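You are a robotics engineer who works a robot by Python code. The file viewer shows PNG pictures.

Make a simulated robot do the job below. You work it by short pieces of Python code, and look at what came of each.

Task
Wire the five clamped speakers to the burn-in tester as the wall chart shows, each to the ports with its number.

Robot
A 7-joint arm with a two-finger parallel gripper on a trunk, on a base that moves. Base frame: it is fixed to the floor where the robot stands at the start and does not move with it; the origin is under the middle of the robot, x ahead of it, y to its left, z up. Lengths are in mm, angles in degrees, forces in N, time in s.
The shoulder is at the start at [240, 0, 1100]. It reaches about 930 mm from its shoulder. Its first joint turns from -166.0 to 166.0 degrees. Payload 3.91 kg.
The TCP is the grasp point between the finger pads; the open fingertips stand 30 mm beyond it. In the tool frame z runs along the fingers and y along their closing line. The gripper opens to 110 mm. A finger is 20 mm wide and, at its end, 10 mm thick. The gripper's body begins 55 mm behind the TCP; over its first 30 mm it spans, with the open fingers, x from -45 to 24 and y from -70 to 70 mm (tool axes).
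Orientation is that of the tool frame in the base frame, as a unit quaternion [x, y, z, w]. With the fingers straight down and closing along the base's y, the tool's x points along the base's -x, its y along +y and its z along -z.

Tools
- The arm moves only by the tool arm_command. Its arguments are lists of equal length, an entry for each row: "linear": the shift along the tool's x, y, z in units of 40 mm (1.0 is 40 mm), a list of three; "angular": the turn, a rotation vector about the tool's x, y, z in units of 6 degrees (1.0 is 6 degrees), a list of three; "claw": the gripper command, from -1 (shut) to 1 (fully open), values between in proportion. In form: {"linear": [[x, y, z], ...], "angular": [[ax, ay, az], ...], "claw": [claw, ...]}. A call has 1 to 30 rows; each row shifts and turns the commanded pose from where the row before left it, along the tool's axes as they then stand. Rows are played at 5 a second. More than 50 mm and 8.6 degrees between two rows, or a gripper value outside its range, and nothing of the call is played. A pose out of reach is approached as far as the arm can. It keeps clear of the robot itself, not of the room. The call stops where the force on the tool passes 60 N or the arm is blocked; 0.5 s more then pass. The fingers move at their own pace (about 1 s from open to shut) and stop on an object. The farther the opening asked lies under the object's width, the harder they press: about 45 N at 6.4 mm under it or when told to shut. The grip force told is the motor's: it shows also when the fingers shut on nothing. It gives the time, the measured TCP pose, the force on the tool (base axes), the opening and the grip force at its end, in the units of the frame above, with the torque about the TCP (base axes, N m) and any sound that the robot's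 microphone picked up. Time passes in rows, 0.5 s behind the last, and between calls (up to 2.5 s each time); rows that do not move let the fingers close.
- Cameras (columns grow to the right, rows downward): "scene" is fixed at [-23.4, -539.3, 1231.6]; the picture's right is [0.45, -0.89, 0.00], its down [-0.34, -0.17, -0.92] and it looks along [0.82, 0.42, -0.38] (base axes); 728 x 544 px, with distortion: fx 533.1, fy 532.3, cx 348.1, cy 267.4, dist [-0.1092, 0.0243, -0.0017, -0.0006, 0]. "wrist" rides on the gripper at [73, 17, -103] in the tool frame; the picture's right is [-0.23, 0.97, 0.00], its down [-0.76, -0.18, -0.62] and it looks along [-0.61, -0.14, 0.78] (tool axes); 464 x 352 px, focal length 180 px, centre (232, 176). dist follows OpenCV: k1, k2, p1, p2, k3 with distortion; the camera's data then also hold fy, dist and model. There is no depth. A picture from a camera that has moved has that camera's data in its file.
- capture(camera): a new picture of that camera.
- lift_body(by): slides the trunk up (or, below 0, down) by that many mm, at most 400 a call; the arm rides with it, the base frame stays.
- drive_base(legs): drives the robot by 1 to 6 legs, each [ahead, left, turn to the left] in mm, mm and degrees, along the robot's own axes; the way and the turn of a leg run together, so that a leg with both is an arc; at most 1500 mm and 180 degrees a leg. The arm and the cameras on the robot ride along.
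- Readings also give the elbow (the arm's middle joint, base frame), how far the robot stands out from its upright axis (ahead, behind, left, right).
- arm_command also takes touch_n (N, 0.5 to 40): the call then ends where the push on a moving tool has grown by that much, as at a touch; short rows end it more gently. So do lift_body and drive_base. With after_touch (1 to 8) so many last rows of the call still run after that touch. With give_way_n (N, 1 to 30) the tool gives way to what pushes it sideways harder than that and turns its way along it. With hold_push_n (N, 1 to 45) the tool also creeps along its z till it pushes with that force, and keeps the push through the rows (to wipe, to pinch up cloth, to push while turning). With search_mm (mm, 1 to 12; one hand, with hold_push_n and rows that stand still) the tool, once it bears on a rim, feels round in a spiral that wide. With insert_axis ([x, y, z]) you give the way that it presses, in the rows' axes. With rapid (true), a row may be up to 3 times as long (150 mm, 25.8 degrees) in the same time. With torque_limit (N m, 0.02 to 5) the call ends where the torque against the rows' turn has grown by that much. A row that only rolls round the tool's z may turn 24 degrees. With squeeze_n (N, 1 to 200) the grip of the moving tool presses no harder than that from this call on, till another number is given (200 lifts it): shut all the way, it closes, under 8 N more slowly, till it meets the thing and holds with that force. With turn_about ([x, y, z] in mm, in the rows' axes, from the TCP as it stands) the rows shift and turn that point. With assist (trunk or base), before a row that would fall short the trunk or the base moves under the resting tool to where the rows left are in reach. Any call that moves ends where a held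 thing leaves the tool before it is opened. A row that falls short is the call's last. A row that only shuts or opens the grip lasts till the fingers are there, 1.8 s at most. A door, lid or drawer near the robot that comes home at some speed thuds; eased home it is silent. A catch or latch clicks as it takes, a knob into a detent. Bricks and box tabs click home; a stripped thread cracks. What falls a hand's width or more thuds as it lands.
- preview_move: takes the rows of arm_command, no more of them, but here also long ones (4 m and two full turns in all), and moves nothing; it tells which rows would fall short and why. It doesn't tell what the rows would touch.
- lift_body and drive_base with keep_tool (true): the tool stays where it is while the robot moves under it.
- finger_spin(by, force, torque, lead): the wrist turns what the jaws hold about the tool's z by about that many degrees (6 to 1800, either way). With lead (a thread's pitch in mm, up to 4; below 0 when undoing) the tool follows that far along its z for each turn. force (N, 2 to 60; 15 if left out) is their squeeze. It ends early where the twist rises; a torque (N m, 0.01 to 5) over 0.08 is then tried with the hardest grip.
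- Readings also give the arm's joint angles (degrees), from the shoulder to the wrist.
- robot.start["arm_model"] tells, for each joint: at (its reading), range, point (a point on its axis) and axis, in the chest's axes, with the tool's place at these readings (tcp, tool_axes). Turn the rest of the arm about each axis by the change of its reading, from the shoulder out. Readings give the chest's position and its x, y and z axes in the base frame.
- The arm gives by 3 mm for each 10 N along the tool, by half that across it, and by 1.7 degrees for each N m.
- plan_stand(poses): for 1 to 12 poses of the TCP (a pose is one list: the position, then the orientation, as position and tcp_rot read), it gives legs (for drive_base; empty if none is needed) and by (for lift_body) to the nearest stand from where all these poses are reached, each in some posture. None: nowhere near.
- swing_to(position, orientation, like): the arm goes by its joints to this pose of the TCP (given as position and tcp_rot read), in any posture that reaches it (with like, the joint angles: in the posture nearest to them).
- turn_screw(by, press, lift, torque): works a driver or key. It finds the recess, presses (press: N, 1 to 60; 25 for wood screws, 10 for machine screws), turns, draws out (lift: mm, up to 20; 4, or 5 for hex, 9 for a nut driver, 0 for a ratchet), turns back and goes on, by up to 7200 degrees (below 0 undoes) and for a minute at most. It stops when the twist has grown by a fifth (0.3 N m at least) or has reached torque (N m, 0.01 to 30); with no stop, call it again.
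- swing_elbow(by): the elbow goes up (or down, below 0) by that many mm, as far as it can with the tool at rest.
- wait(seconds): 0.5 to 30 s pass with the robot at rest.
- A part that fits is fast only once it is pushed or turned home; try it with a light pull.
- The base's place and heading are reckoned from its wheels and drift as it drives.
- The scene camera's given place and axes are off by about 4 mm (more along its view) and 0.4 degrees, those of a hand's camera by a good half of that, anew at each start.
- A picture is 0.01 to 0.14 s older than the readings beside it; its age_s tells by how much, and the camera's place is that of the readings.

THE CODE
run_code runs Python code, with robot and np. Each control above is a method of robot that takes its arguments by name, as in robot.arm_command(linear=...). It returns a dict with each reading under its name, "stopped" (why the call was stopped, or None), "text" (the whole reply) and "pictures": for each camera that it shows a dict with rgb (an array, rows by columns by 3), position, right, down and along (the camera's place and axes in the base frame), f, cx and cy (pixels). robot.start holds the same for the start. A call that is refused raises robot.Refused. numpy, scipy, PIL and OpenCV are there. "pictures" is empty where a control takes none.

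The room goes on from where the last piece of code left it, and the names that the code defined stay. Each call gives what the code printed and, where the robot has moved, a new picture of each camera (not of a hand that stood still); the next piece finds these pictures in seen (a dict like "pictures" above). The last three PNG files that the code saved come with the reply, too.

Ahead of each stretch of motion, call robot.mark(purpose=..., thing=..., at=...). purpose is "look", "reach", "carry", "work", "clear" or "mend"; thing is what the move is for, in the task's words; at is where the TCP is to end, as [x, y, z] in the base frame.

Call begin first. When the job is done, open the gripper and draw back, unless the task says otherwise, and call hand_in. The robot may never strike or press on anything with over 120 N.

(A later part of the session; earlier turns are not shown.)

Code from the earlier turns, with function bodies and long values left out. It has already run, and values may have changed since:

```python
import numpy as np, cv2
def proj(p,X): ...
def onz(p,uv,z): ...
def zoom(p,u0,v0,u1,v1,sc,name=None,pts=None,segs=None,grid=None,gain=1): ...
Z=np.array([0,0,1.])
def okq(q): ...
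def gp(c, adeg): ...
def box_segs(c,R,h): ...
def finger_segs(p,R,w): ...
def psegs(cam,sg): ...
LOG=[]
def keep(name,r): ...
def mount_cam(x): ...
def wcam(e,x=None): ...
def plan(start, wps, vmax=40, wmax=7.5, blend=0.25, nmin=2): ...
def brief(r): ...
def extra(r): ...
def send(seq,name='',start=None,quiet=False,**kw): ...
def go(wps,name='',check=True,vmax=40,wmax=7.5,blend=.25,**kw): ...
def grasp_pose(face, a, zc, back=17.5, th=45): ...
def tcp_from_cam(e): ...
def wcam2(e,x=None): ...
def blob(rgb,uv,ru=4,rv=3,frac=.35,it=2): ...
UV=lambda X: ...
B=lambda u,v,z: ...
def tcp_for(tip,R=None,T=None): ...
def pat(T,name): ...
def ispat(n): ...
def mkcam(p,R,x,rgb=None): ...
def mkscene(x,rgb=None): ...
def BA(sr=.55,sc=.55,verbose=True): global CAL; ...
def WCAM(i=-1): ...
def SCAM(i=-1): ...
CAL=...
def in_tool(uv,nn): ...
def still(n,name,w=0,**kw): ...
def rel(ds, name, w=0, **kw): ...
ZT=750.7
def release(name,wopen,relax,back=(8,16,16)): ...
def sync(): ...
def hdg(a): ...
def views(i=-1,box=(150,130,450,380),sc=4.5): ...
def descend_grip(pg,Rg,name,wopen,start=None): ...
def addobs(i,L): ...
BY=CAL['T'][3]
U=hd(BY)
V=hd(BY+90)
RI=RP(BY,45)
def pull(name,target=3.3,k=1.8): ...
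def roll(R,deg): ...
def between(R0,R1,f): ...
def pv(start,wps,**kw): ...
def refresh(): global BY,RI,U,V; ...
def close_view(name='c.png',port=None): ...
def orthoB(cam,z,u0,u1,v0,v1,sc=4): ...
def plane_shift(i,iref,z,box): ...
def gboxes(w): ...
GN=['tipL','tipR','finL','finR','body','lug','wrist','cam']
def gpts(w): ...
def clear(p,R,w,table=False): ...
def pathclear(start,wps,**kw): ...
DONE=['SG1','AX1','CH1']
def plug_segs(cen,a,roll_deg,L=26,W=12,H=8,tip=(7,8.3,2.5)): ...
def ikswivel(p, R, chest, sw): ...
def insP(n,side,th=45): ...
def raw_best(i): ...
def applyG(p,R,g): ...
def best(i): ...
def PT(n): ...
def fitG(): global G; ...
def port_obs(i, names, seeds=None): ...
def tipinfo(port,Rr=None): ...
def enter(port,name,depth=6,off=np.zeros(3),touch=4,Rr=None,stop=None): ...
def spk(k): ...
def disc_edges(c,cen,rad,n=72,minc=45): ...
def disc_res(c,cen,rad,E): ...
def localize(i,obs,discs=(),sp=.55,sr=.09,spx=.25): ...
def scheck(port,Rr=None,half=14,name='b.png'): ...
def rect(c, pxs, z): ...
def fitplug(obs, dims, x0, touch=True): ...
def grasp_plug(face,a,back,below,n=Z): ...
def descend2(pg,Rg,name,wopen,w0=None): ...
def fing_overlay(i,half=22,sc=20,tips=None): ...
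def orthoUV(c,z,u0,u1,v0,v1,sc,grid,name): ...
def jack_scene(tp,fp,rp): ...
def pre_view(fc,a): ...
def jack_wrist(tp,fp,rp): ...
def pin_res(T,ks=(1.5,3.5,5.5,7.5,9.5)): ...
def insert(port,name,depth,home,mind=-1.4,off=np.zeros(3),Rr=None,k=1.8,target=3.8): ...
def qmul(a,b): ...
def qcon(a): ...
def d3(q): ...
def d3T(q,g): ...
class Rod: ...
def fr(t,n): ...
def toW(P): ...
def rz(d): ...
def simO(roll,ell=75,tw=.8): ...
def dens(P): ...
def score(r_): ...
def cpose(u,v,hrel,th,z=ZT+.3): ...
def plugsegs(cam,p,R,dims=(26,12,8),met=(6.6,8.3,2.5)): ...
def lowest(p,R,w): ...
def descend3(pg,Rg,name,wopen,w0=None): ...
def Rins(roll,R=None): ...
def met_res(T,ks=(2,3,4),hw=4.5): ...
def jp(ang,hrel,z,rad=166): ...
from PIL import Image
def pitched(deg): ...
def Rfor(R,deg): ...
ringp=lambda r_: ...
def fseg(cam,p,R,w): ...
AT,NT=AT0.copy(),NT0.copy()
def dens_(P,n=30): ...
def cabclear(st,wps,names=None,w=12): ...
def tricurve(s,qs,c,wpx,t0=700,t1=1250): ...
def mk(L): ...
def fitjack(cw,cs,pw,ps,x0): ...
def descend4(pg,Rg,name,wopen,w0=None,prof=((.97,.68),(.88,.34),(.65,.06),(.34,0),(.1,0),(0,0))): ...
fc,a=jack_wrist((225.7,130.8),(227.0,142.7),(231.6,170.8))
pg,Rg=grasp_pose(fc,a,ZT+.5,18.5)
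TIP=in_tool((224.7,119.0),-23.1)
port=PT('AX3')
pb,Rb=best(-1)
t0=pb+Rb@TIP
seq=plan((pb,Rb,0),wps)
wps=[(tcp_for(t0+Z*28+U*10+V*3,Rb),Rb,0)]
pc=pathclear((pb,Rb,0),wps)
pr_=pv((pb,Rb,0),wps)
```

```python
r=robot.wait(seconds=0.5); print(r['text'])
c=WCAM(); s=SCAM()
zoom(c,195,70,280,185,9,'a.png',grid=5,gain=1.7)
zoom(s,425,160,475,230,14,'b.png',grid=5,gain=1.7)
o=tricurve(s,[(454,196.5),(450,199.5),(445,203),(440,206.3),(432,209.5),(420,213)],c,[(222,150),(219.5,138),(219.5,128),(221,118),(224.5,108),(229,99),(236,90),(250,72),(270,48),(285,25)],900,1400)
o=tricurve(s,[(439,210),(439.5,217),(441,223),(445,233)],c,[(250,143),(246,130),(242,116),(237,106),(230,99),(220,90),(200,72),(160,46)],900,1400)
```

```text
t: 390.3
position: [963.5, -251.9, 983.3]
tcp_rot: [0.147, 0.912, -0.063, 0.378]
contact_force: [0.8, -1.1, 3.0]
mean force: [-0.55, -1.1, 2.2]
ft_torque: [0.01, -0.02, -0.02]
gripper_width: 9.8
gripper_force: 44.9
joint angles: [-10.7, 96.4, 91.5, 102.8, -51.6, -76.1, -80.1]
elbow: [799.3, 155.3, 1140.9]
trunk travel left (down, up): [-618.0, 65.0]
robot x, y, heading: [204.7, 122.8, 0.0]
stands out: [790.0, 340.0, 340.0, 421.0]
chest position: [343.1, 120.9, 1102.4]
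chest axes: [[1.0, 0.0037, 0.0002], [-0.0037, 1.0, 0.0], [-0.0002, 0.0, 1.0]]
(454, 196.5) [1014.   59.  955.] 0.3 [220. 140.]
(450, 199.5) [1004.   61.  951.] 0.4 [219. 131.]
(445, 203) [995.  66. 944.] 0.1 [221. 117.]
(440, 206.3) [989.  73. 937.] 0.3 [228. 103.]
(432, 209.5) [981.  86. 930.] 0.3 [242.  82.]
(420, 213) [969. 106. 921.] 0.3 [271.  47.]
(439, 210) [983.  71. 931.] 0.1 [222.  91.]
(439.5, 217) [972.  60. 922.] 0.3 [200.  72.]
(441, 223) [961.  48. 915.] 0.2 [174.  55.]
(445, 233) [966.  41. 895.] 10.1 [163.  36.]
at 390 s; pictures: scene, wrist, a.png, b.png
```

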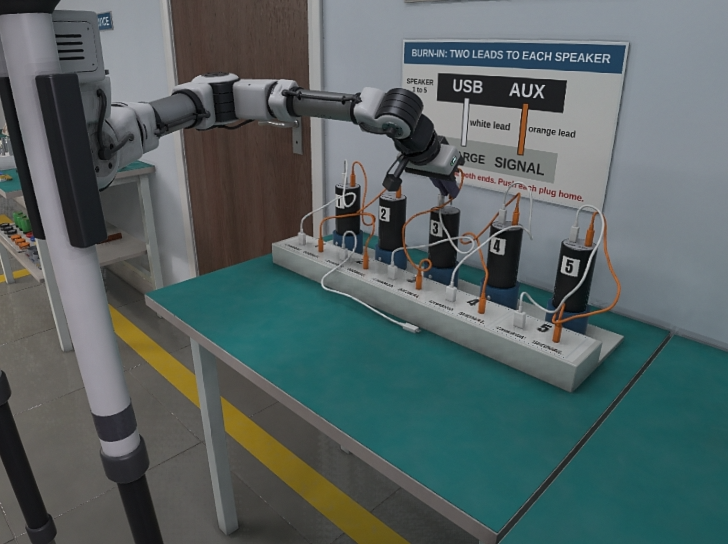

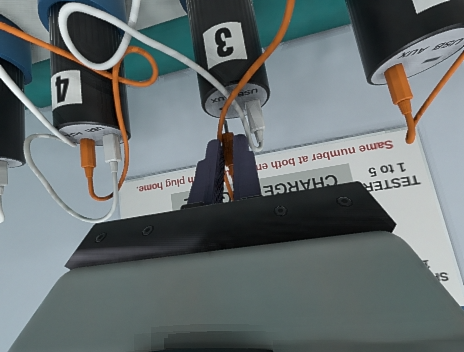

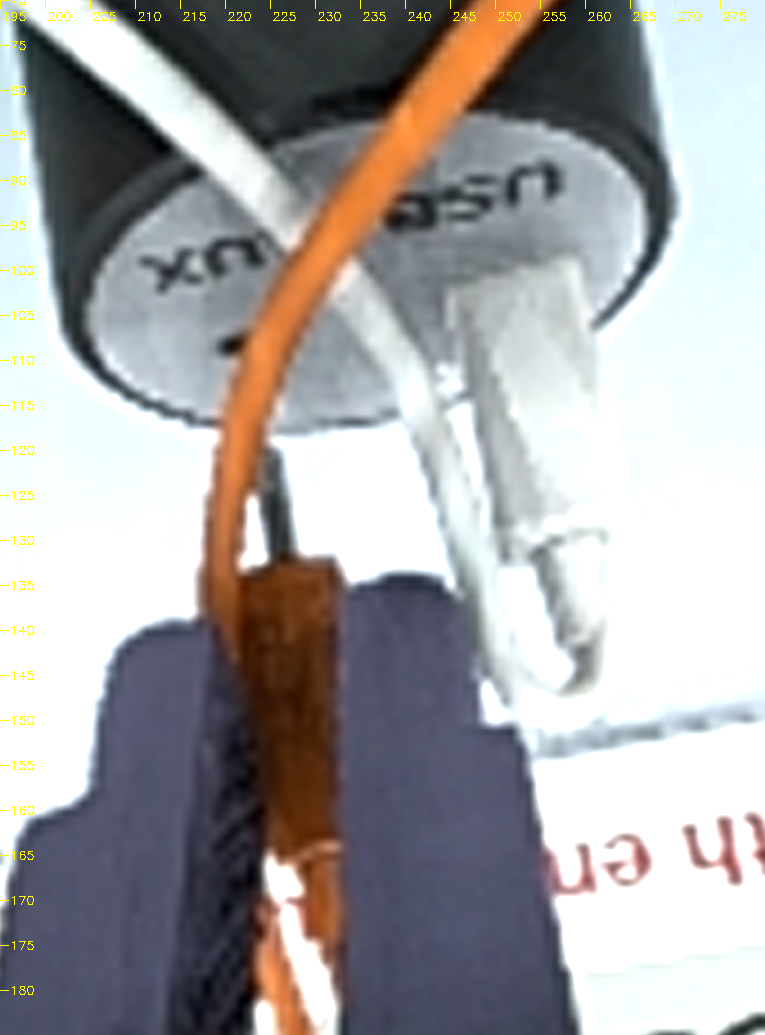

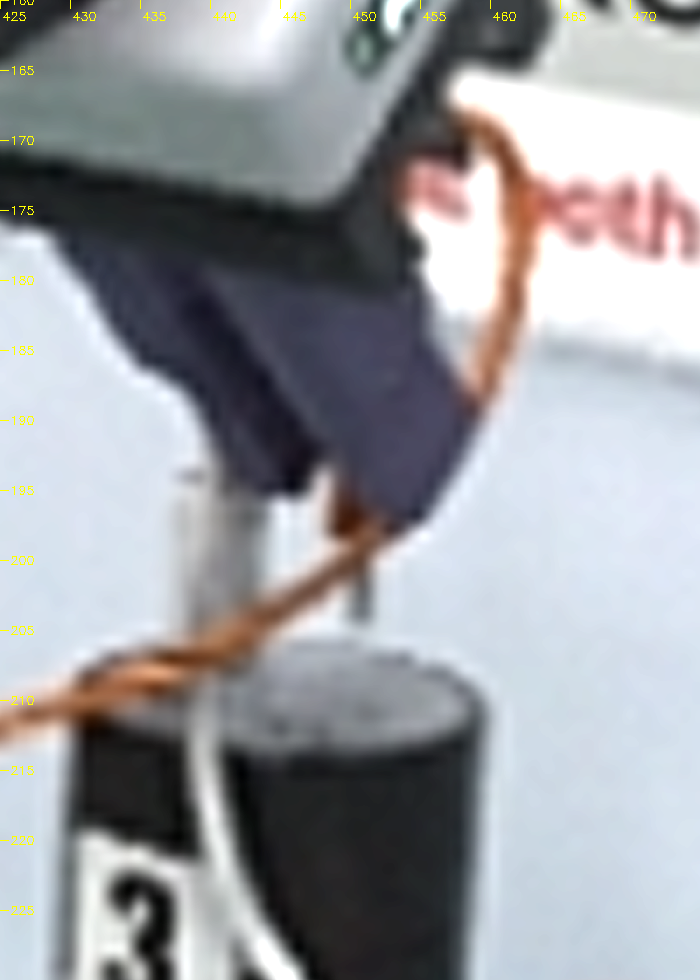

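```python
localize(-1,[('AX3',np.array([222.0,108.2]))],discs=(3,)); d=tipinfo(port); print(pin_res(TIP,ks=(1.5,3.5,5.5)).T)
robot.mark(purpose='work',thing='orange lead 3, second jack into speaker 3 AUX',at=tcp_for(port-Z*14).round().tolist())
d=enter(port,'lower AX3',6,off=(U*d[0]+V*d[1])*.3,touch=7,stop=2.9)
close_view('a.png',port); scheck(port,half=16)
```

```text
loc [-0.78 -0.15 -0.29] [ 0.01  0.02 -0.  ] AX3(-0.4,-0.2) {3: 32} cost 4.5
   tip-port [-3.27  1.58 12.22] rot [-0.24 -0.11 -0.06]
[[ 0.16  0.26  0.26]
 [50.31 42.92 36.57]]
lower AX3 4 rows t 391.4 p [966.5, -254.4, 975.3] F [-1.2, 0.1, 1.9] T [0.05, -0.01, 0.01] w 9.8 gf 45 q [-10, 96, 92, 102, -51, -76, -80] stop None | joints allow a turn about the tool's z of: [270.0, -210.0]
    err [5.4  3.55 0.64] [-0.03 -0.13  0.39]
   tip-port [1.5  0.54 4.39] rot [-0.14 -0.09  0.13]
   scene tip [452.03 208.19] port [451.67 210.5 ] per U,V,Z [[0.29, -0.1], [-0.41, -0.1], [0.04, -0.48]]
at 391 s; pictures: scene, wrist, a.png, b.png
```

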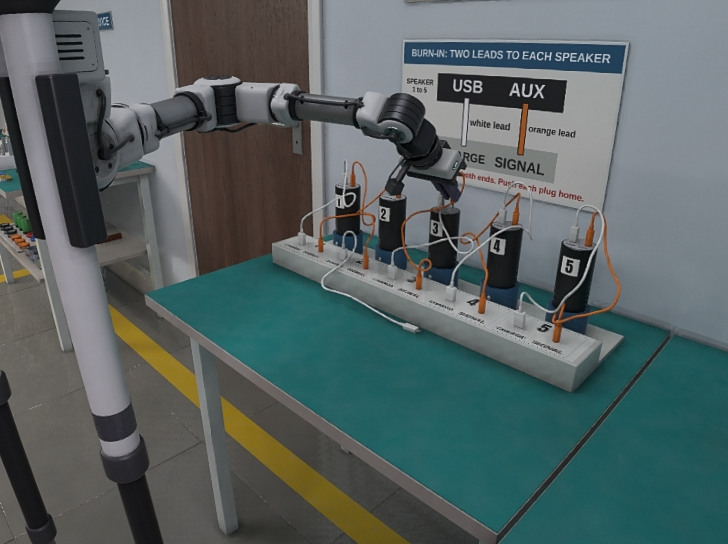

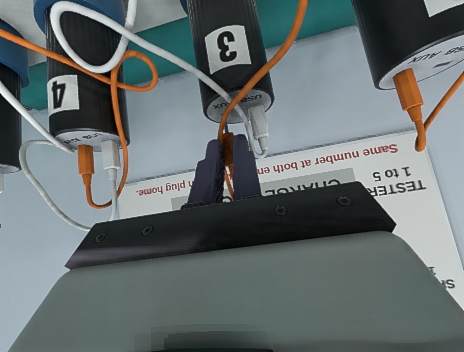

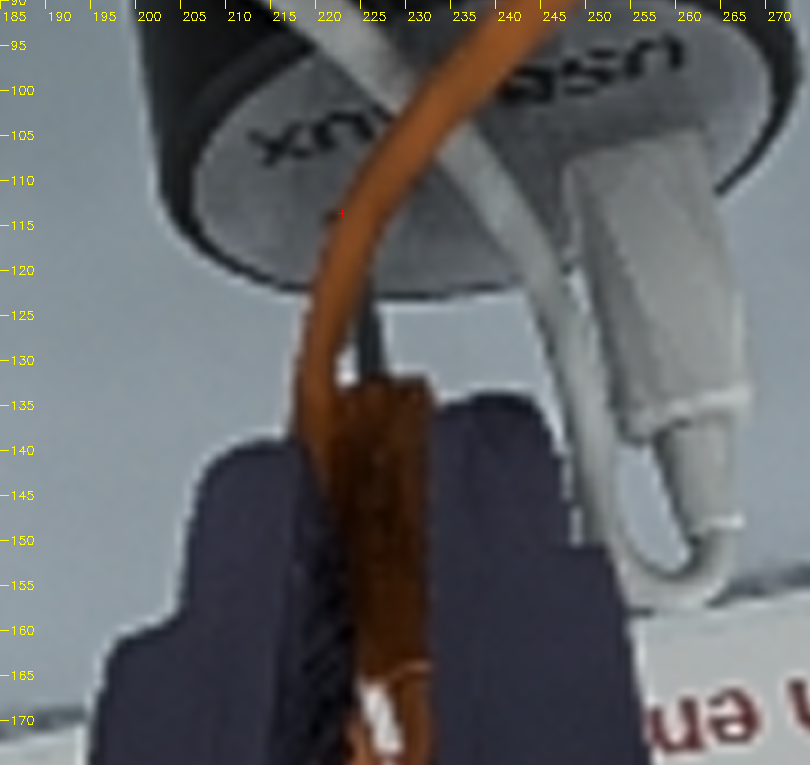

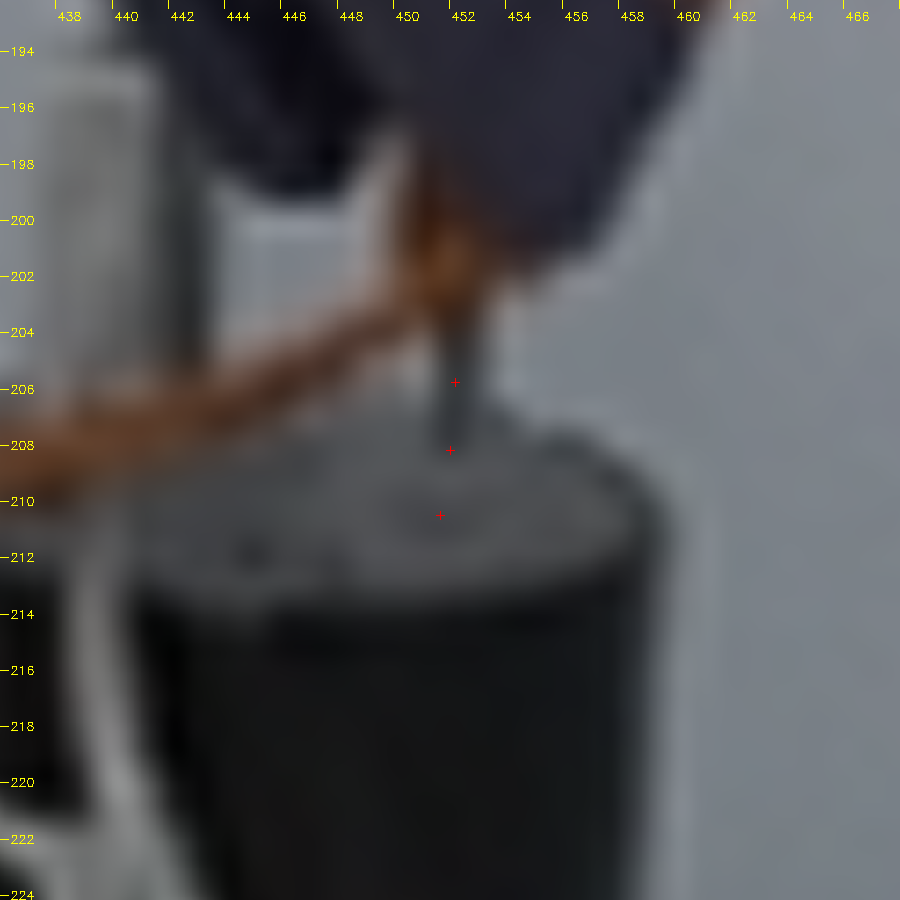

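```python
localize(-1,[('AX3',np.array([223.6,114.0]))],discs=(3,)); d=tipinfo(port); print(pin_res(TIP,ks=(1.5,3.5,5.5)).T)
d=enter(port,'enter AX3',9,off=(U*d[0]+V*d[1])*.25,touch=5)
if d[2]<-1.8:
    r=still(7,'push AX3',hold_push_n=19,insert_axis=AT.tolist()); d=tipinfo(port)
close_view('a.png',port); scheck(port,half=16)
```

```text
loc [-0.45 -0.45 -0.1 ] [ 0.    0.01 -0.  ] AX3(0.0,-0.1) {3: 30} cost 1.9
   tip-port [1.04 0.09 4.29] rot [-0.14 -0.08  0.13]
[[ 0.36  0.32  0.15]
 [29.6  47.23 53.  ]]
enter AX3 9 rows t 393.1 p [966.6, -254.4, 971.9] F [-3.5, 0.2, 3.2] T [0.04, 0.04, -0.01] w 9.8 gf 45 q [-10, 95, 92, 102, -51, -76, -80] stop stopped in row 6: the force on the tool changed by as much as was asked; the commanded pose now lies on the row's line, as far along as the tool got | joints allow a turn about the tool's z of: [270.0, -220.0] | stopped in row 6: the force on the tool changed by as much as was asked; the commanded pose now lies on the row's line, as far along as the tool got
    err [4.47 4.38 8.94] [0.46 0.37 0.29]
   tip-port [0.53 1.07 0.08] rot [0.38 0.37 0.04]
   scene tip [451.38 210.29] port [451.67 210.5 ] per U,V,Z [[0.29, -0.1], [-0.41, -0.1], [0.03, -0.48]]
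at 393 s; pictures: scene, wrist, a.png, b.png
```

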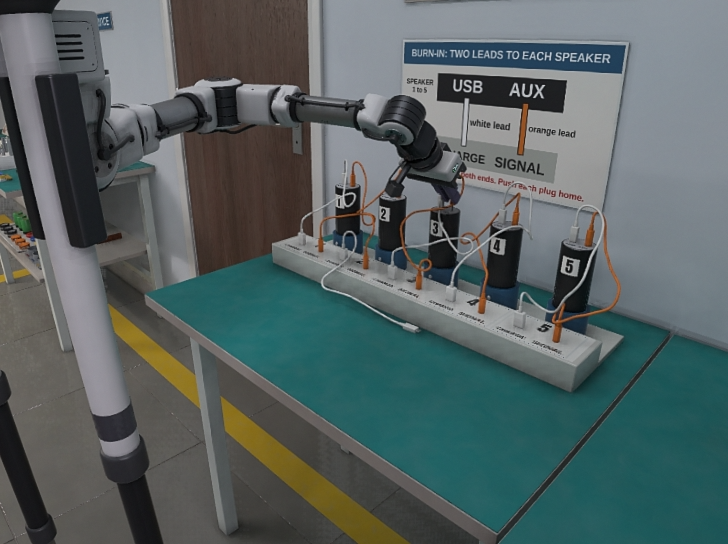

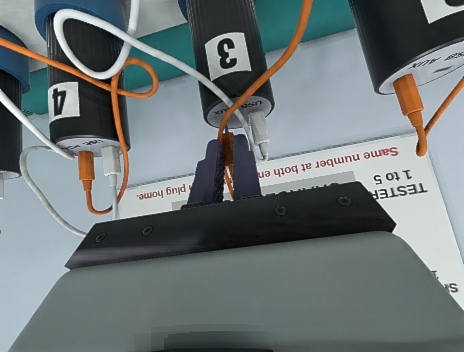

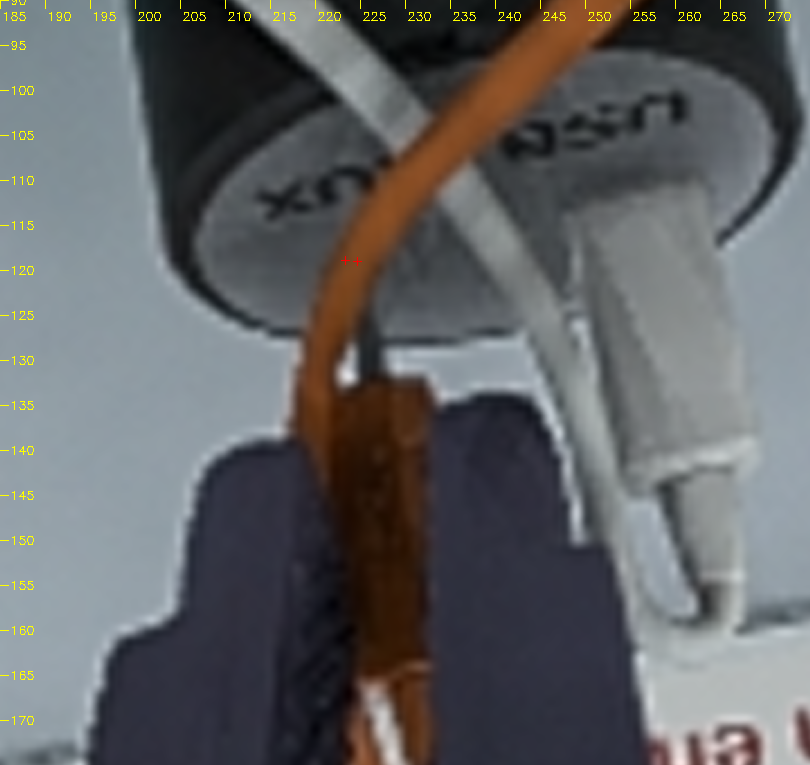

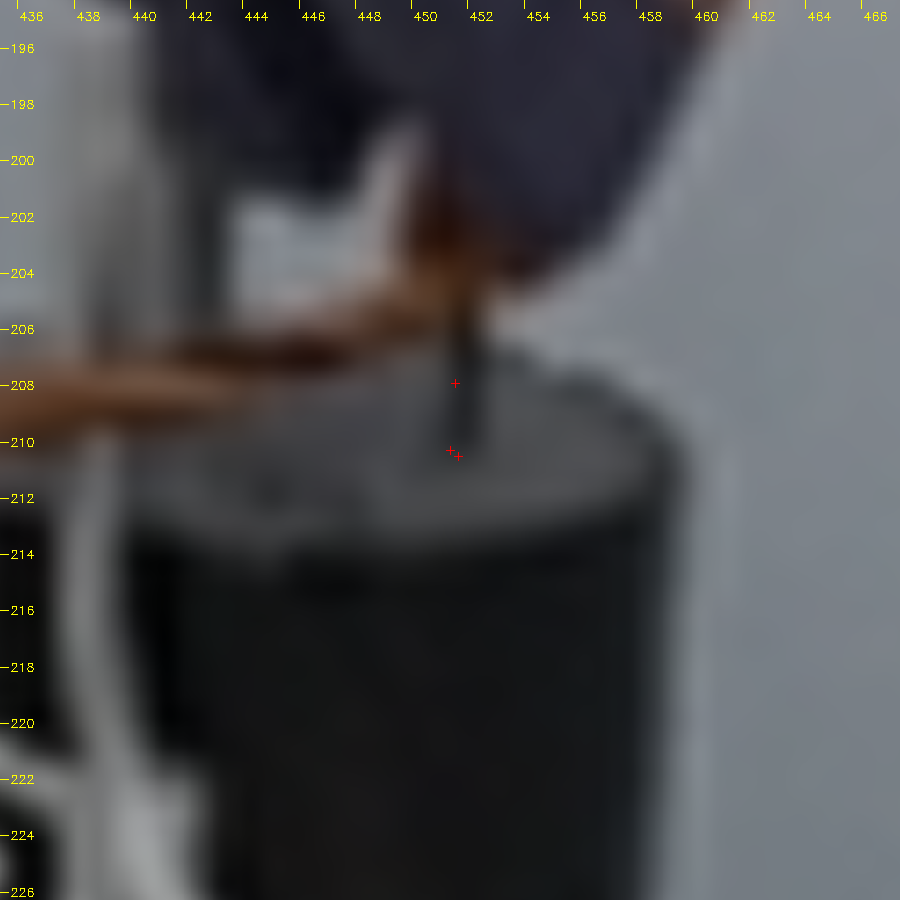

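```python
r=still(8,'push AX3',hold_push_n=20,insert_axis=AT.tolist(),search_mm=2.5); d=tipinfo(port); print(r['text'][-300:])
close_view('a.png',port); scheck(port,half=16)
```

```text
push AX3 t 397.0 p [962.9, -254.5, 957.7] F [-2.8, 0.3, 2.7] T [0.08, 0.05, 0.0] w 9.8 gf 45 q [-10, 94, 94, 103, -46, -76, -82] stop stopped in row 8: it sank and bears again, or is held from two sides; the commanded pose is now the measured one | mean force: [-2.43, 0.54, 7.6] | joints allow a turn about the tool's z of: [270.0, -220.0] | the tool went since the first touch: [-3.1, 0.5, -13.8] | heard: snap | stopped in row 8: it sank and bears again, or is held from two sides; the commanded pose is now the measured one
   tip-port [ -0.21   0.26 -12.94] rot [ 0.09 -2.3   0.11]
22.8, 0.0]
stands out: [791.0, 340.0, 340.0, 424.0]
chest position: [342.9, 121.0, 1102.1]
chest axes: [[1.0, 0.0037, 0.0005], [-0.0037, 1.0, -0.0002], [-0.0005, 0.0002, 1.0]]
heard: snap
stopped in row 8: it sank and bears again, or is held from two sides; the commanded pose is now the measured one
   scene tip [451.05 216.67] port [451.67 210.5 ] per U,V,Z [[0.29, -0.1], [-0.41, -0.11], [0.03, -0.48]]
at 397 s; pictures: scene, wrist, a.png, b.png
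```

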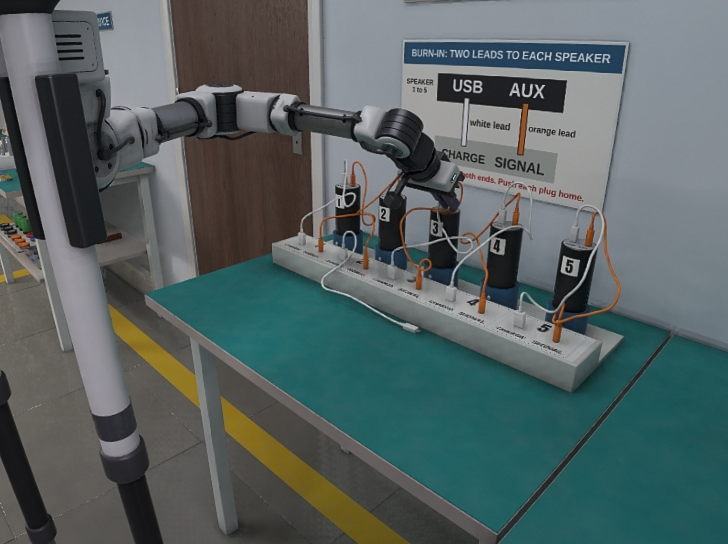

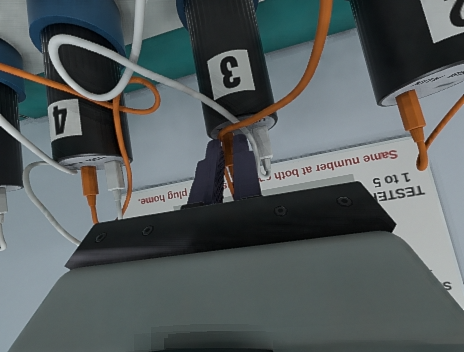

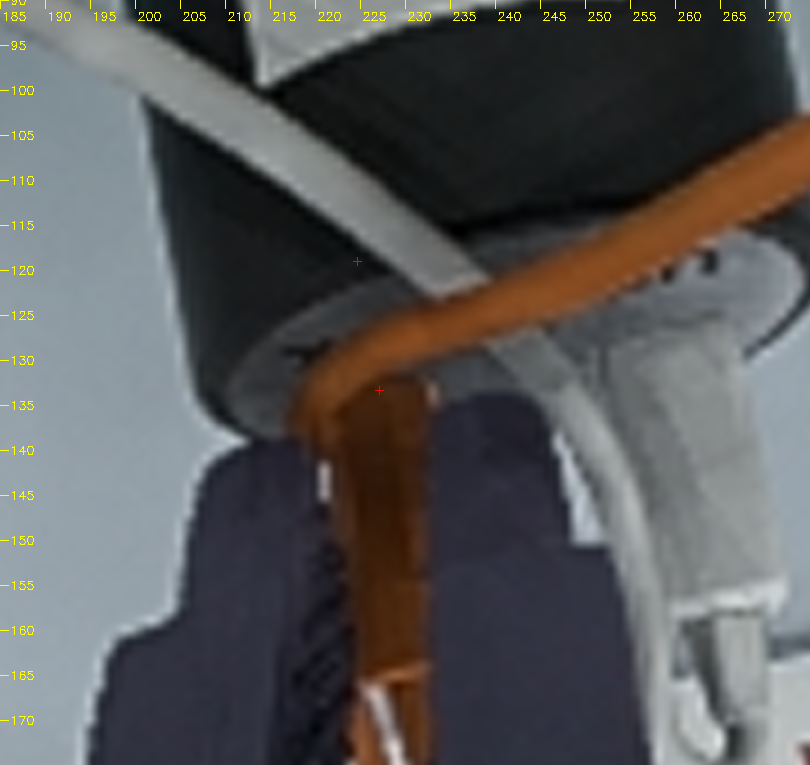

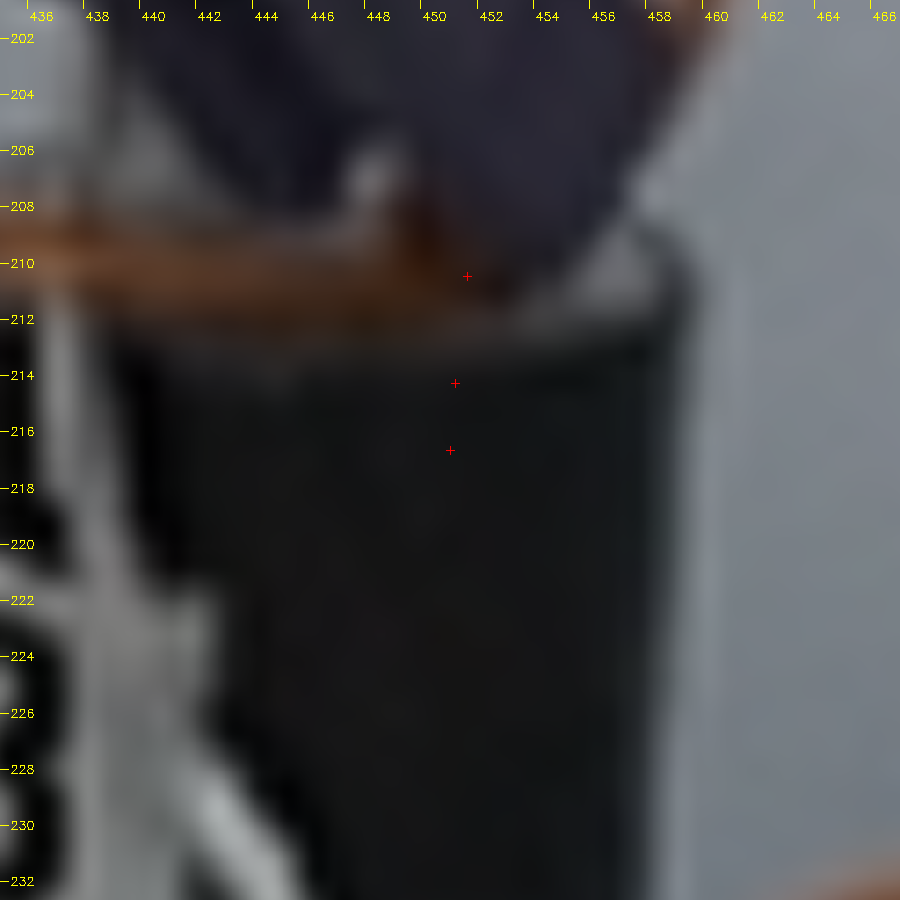

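```python
r=pull('pull AX3',3.5,1.8); d=tipinfo(port)
if d[2]<-11.8 and r['contact_force'][2]<-1.5:
    r=release('orange lead 3, second jack',16,1.8,back=(8,18,22)); DONE.append('AX3')
    s=SCAM(); zoom(s,300,140,520,375,4.5,'c.png',grid=10,gain=1.2)
    c=WCAM(); zoom(c,180,60,300,190,7,'a.png',grid=10,gain=1.4)
    zoom(s,385,312,430,342,22,'b.png',grid=2)
```

```text
pull AX3 t 398.0 p [963.1, -254.5, 957.8] F [-0.5, -0.8, -3.8] T [0.07, 0.14, 0.02] w 9.8 gf 45 q [-10, 94, 94, 103, -46, -76, -82] stop None | mean force: [-0.99, -0.74, -3.33] | joints allow a turn about the tool's z of: [270.0, -220.0]
   tip-port [ -0.63   0.35 -13.3 ] rot [ 0.2  -2.06  0.12]
release t 399.9 p [930.6, -242.2, 989.3] F [0.1, 0.1, -0.4] T [-0.03, 0.0, 0.0] w 16.1 gf 0 q [-12, 96, 91, 110, -48, -81, -84] stop None | joints allow a turn about the tool's z of: [270.0, -220.0]
at 400 s; pictures: scene, wrist, c.png, a.png, b.png
```

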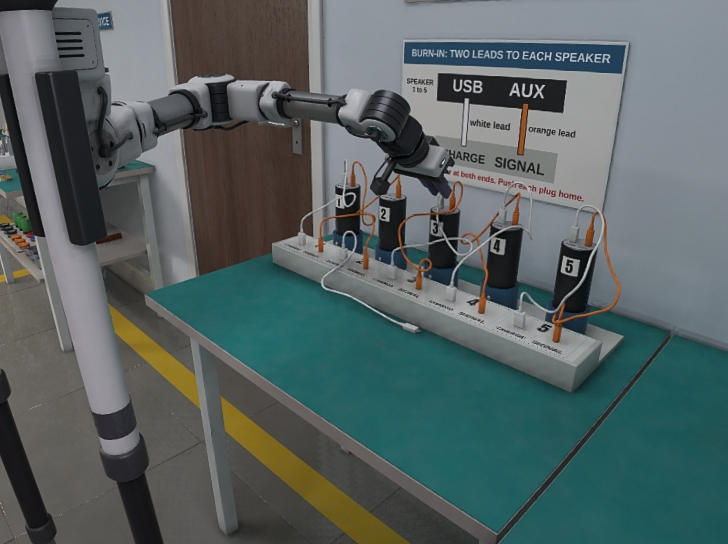

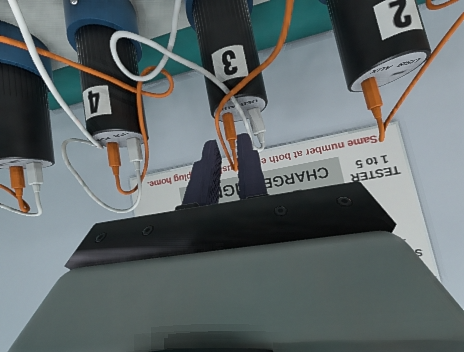

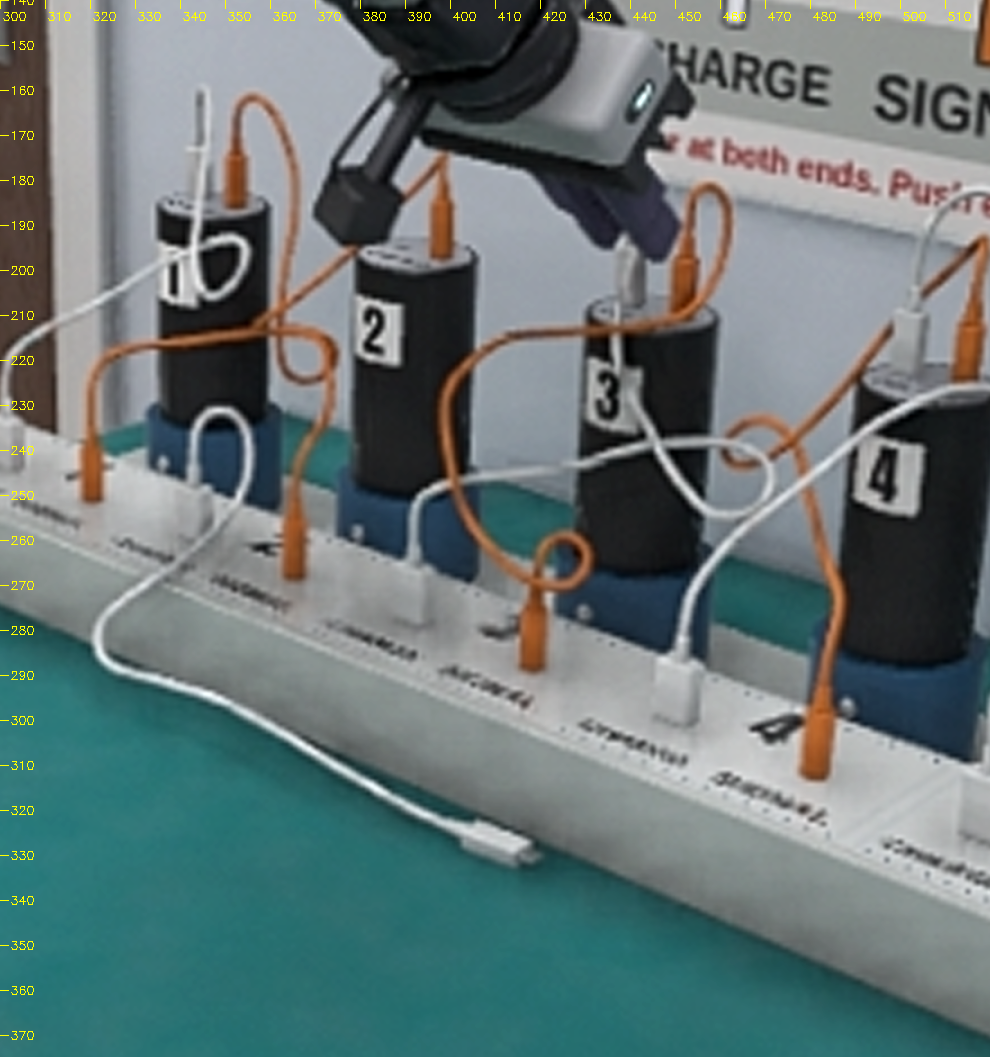

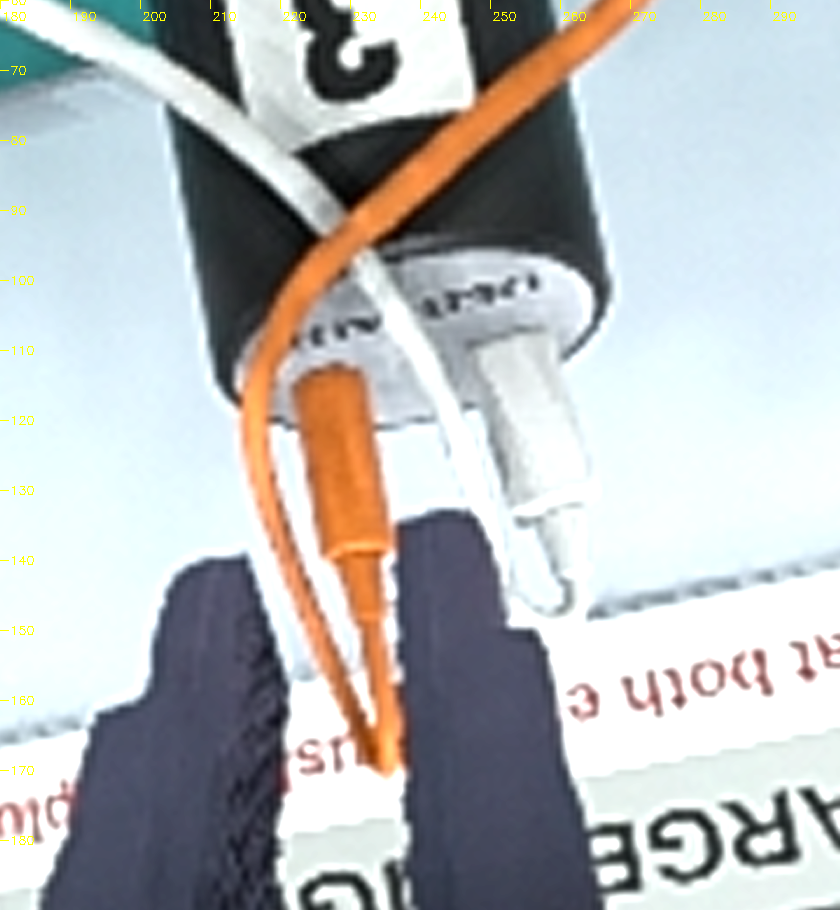

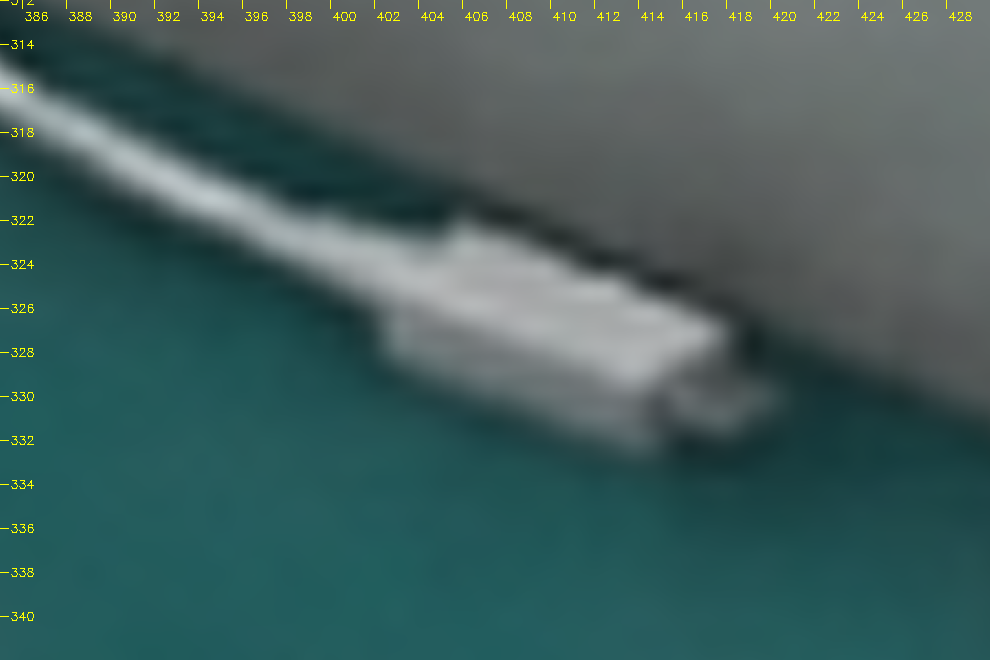

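```python
s=SCAM()
obsC=[(s,(0,6,4),(418.3,326.8)),(s,(0,-6,4),(413.8,329.5)),(s,(-26,-6,4),(402.3,325.3)),(s,(-26,6,4),(406.2,322.4)),(s,(0,-6,-4),(414.2,332.9)),(s,(-26,-6,-4),(402.3,328.7)),(s,(6.6,0,0),(418.6,330.9))]
pp,Rp=fitplug(obsC,(26,12,8),np.r_[B(828,0,755),BY-85,0,0],touch=True); print(UV(pp),hdg(Rp[:,0])-BY, UV(pp-Rp[:,0]*26))
zoom(s,385,312,430,342,22,'b.png',grid=2,segs=plugsegs(s,pp,Rp))
orthoUV(s,ZT+2,700,900,-60,280,3.5,20,'a.png')
for q in [(398,322.8),(390,318.8),(380,313.5),(370,307.5),(360,301),(350,295.5),(340,292.5),(328,290),(321.5,283)]: print(q,UV(onz(s,q,ZT+2)).round(),UV(onz(s,q,ZT+10)).round())
P,lab=gpts(12)
for n_ in GN: m=lab==n_; print(n_,P[m].min(0),P[m].max(0))
```

```text
plug face [ 781.8  -271.43  755.86] hdg -105.6 pitch(tip down) -1.8 roll 3.3 sd [2.66 1.37 0.96 2.06 1.7  3.92] cost 1.7
   res [-0.5 -0.2  0.1 -0.1  0.  -0.2  0.  -0.  -0.2  0.3  0.1  0.2  0.3  0.1 -0.   0.  -0. ]
[827.55  -6.49 755.86] -86.93219341154364 [826.16  19.46 755.03]
(398, 322.8) [829.  37. 753.] [818.  28. 761.]
(390, 318.8) [831.  58. 753.] [819.  49. 761.]
(380, 313.5) [833.  86. 753.] [822.  76. 761.]
(370, 307.5) [838. 117. 753.] [827. 106. 761.]
(360, 301) [845. 151. 753.] [833. 140. 761.]
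(350, 295.5) [848. 183. 753.] [837. 171. 761.]
(340, 292.5) [844. 208. 753.] [832. 196. 761.]
(328, 290) [834. 235. 753.] [823. 222. 761.]
(321.5, 283) [849. 271. 753.] [837. 257. 761.]
tipL [-10. -16.   0.] [10. -6. 30.]
tipR [-10.   6.   0.] [10. 16. 30.]
finL [-10. -24. -55.] [10. -6.  5.]
finR [-10.   6. -55.] [10. 24.  5.]
body [ -24.  -60. -105.] [ 24.  60. -55.]
lug [ -45.  -25. -105.] [-23.  25. -55.]
wrist [ -42.  -42. -255.] [  42.   42. -105.]
cam [  62.    1. -131.] [ 98.  37. -95.]
at 400 s; pictures: b.png, a.png
```

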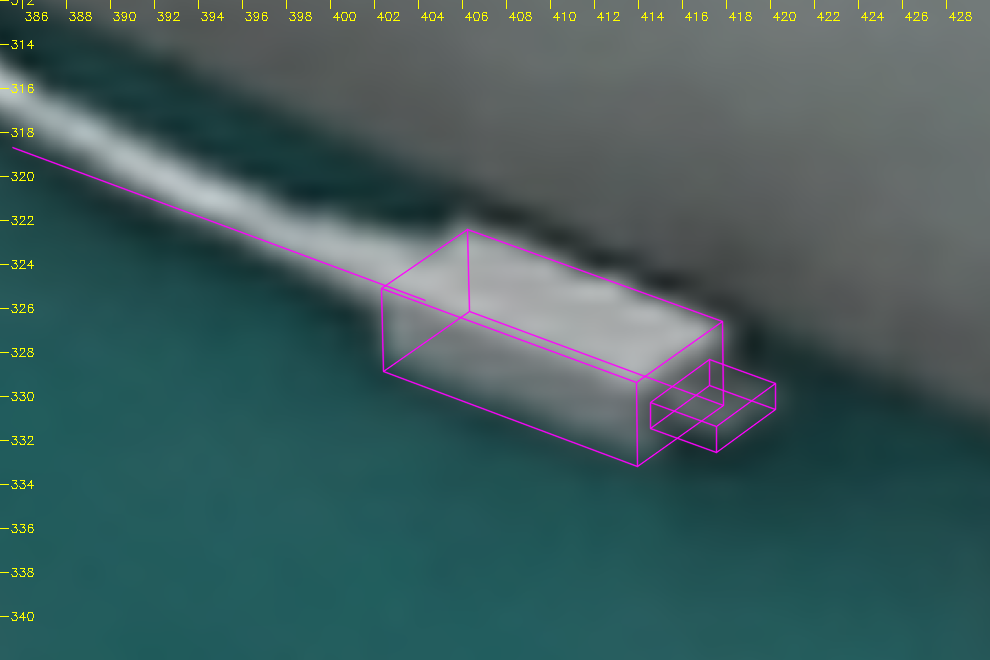

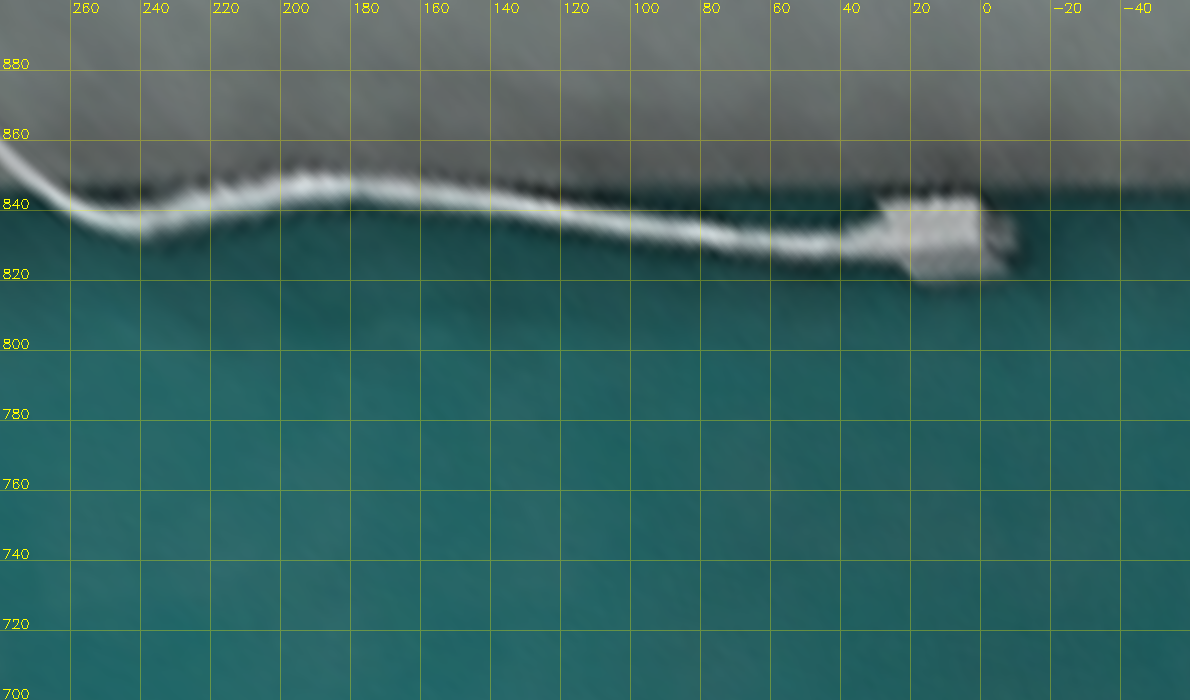

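```python
c0_=mkcam(np.zeros(3),np.eye(3),CAL['mx']); c0_['rgb']=WCAM(166)['rgb']
ys=np.arange(-85,85,1/6); zs=np.arange(36,-60,-1/6); A_,B_=np.meshgrid(zs,ys,indexing='ij')
X=np.stack([np.full_like(A_,10.),B_,A_],-1); uv=proj(c0_,X).astype(np.float32); o=cv2.remap(c0_['rgb'],uv[...,0],uv[...,1],cv2.INTER_CUBIC); o=np.clip(o*1.6,0,255).astype(np.uint8); o2=o.copy()
for y in range(-80,85,10): cc=int((y+85)*6); cv2.line(o2,(cc,0),(cc,o.shape[0]),(255,255,0),1); cv2.putText(o,'%d'%y,(cc+2,12),0,.4,(255,0,0),1)
for z in range(30,-60,-10): rr=int((36-z)*6); cv2.line(o2,(0,rr),(o.shape[1],rr),(255,255,0),1); cv2.putText(o,'%d'%z,(2,rr-2),0,.4,(255,0,0),1)
Image.fromarray(cv2.addWeighted(o,.7,o2,.3,0)).save('a.png'); print(LOG[166]['r']['gripper_width'])
c=WCAM(); s=SCAM()
zoom(s,380,195,480,300,9,'b.png',grid=10,gain=1.3)
print([ (i,L_['name']) for i,L_ in enumerate(LOG) if i>143])
```

```text
96.1
[(144, 'carry SG3'), (145, 'enter SG3'), (146, 'shift SG3'), (147, 'push SG3'), (148, 'pull SG3'), (149, 'pull SG3'), (150, 'release'), (151, 'pre CH2'), (152, 'grip CH2'), (153, 'carry CH2'), (154, 'enter CH2'), (155, 'shift CH2'), (156, 'push CH2'), (157, 'pull CH2'), (158, 'release'), (159, 'pre AX2'), (160, 'grip AX2'), (161, 'carry AX2'), (162, 'enter AX2'), (163, 'push AX2'), (164, 'pull AX2'), (165, 'pull AX2'), (166, 'release AX2'), (167, 'pre AX3'), (168, 'grip AX3'), (169, 'carry AX3'), (170, 'lower AX3'), (171, 'enter AX3'), (172, 'push AX3'), (173, 'pull AX3'), (174, 'release')]
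at 400 s; pictures: a.png, b.png
```

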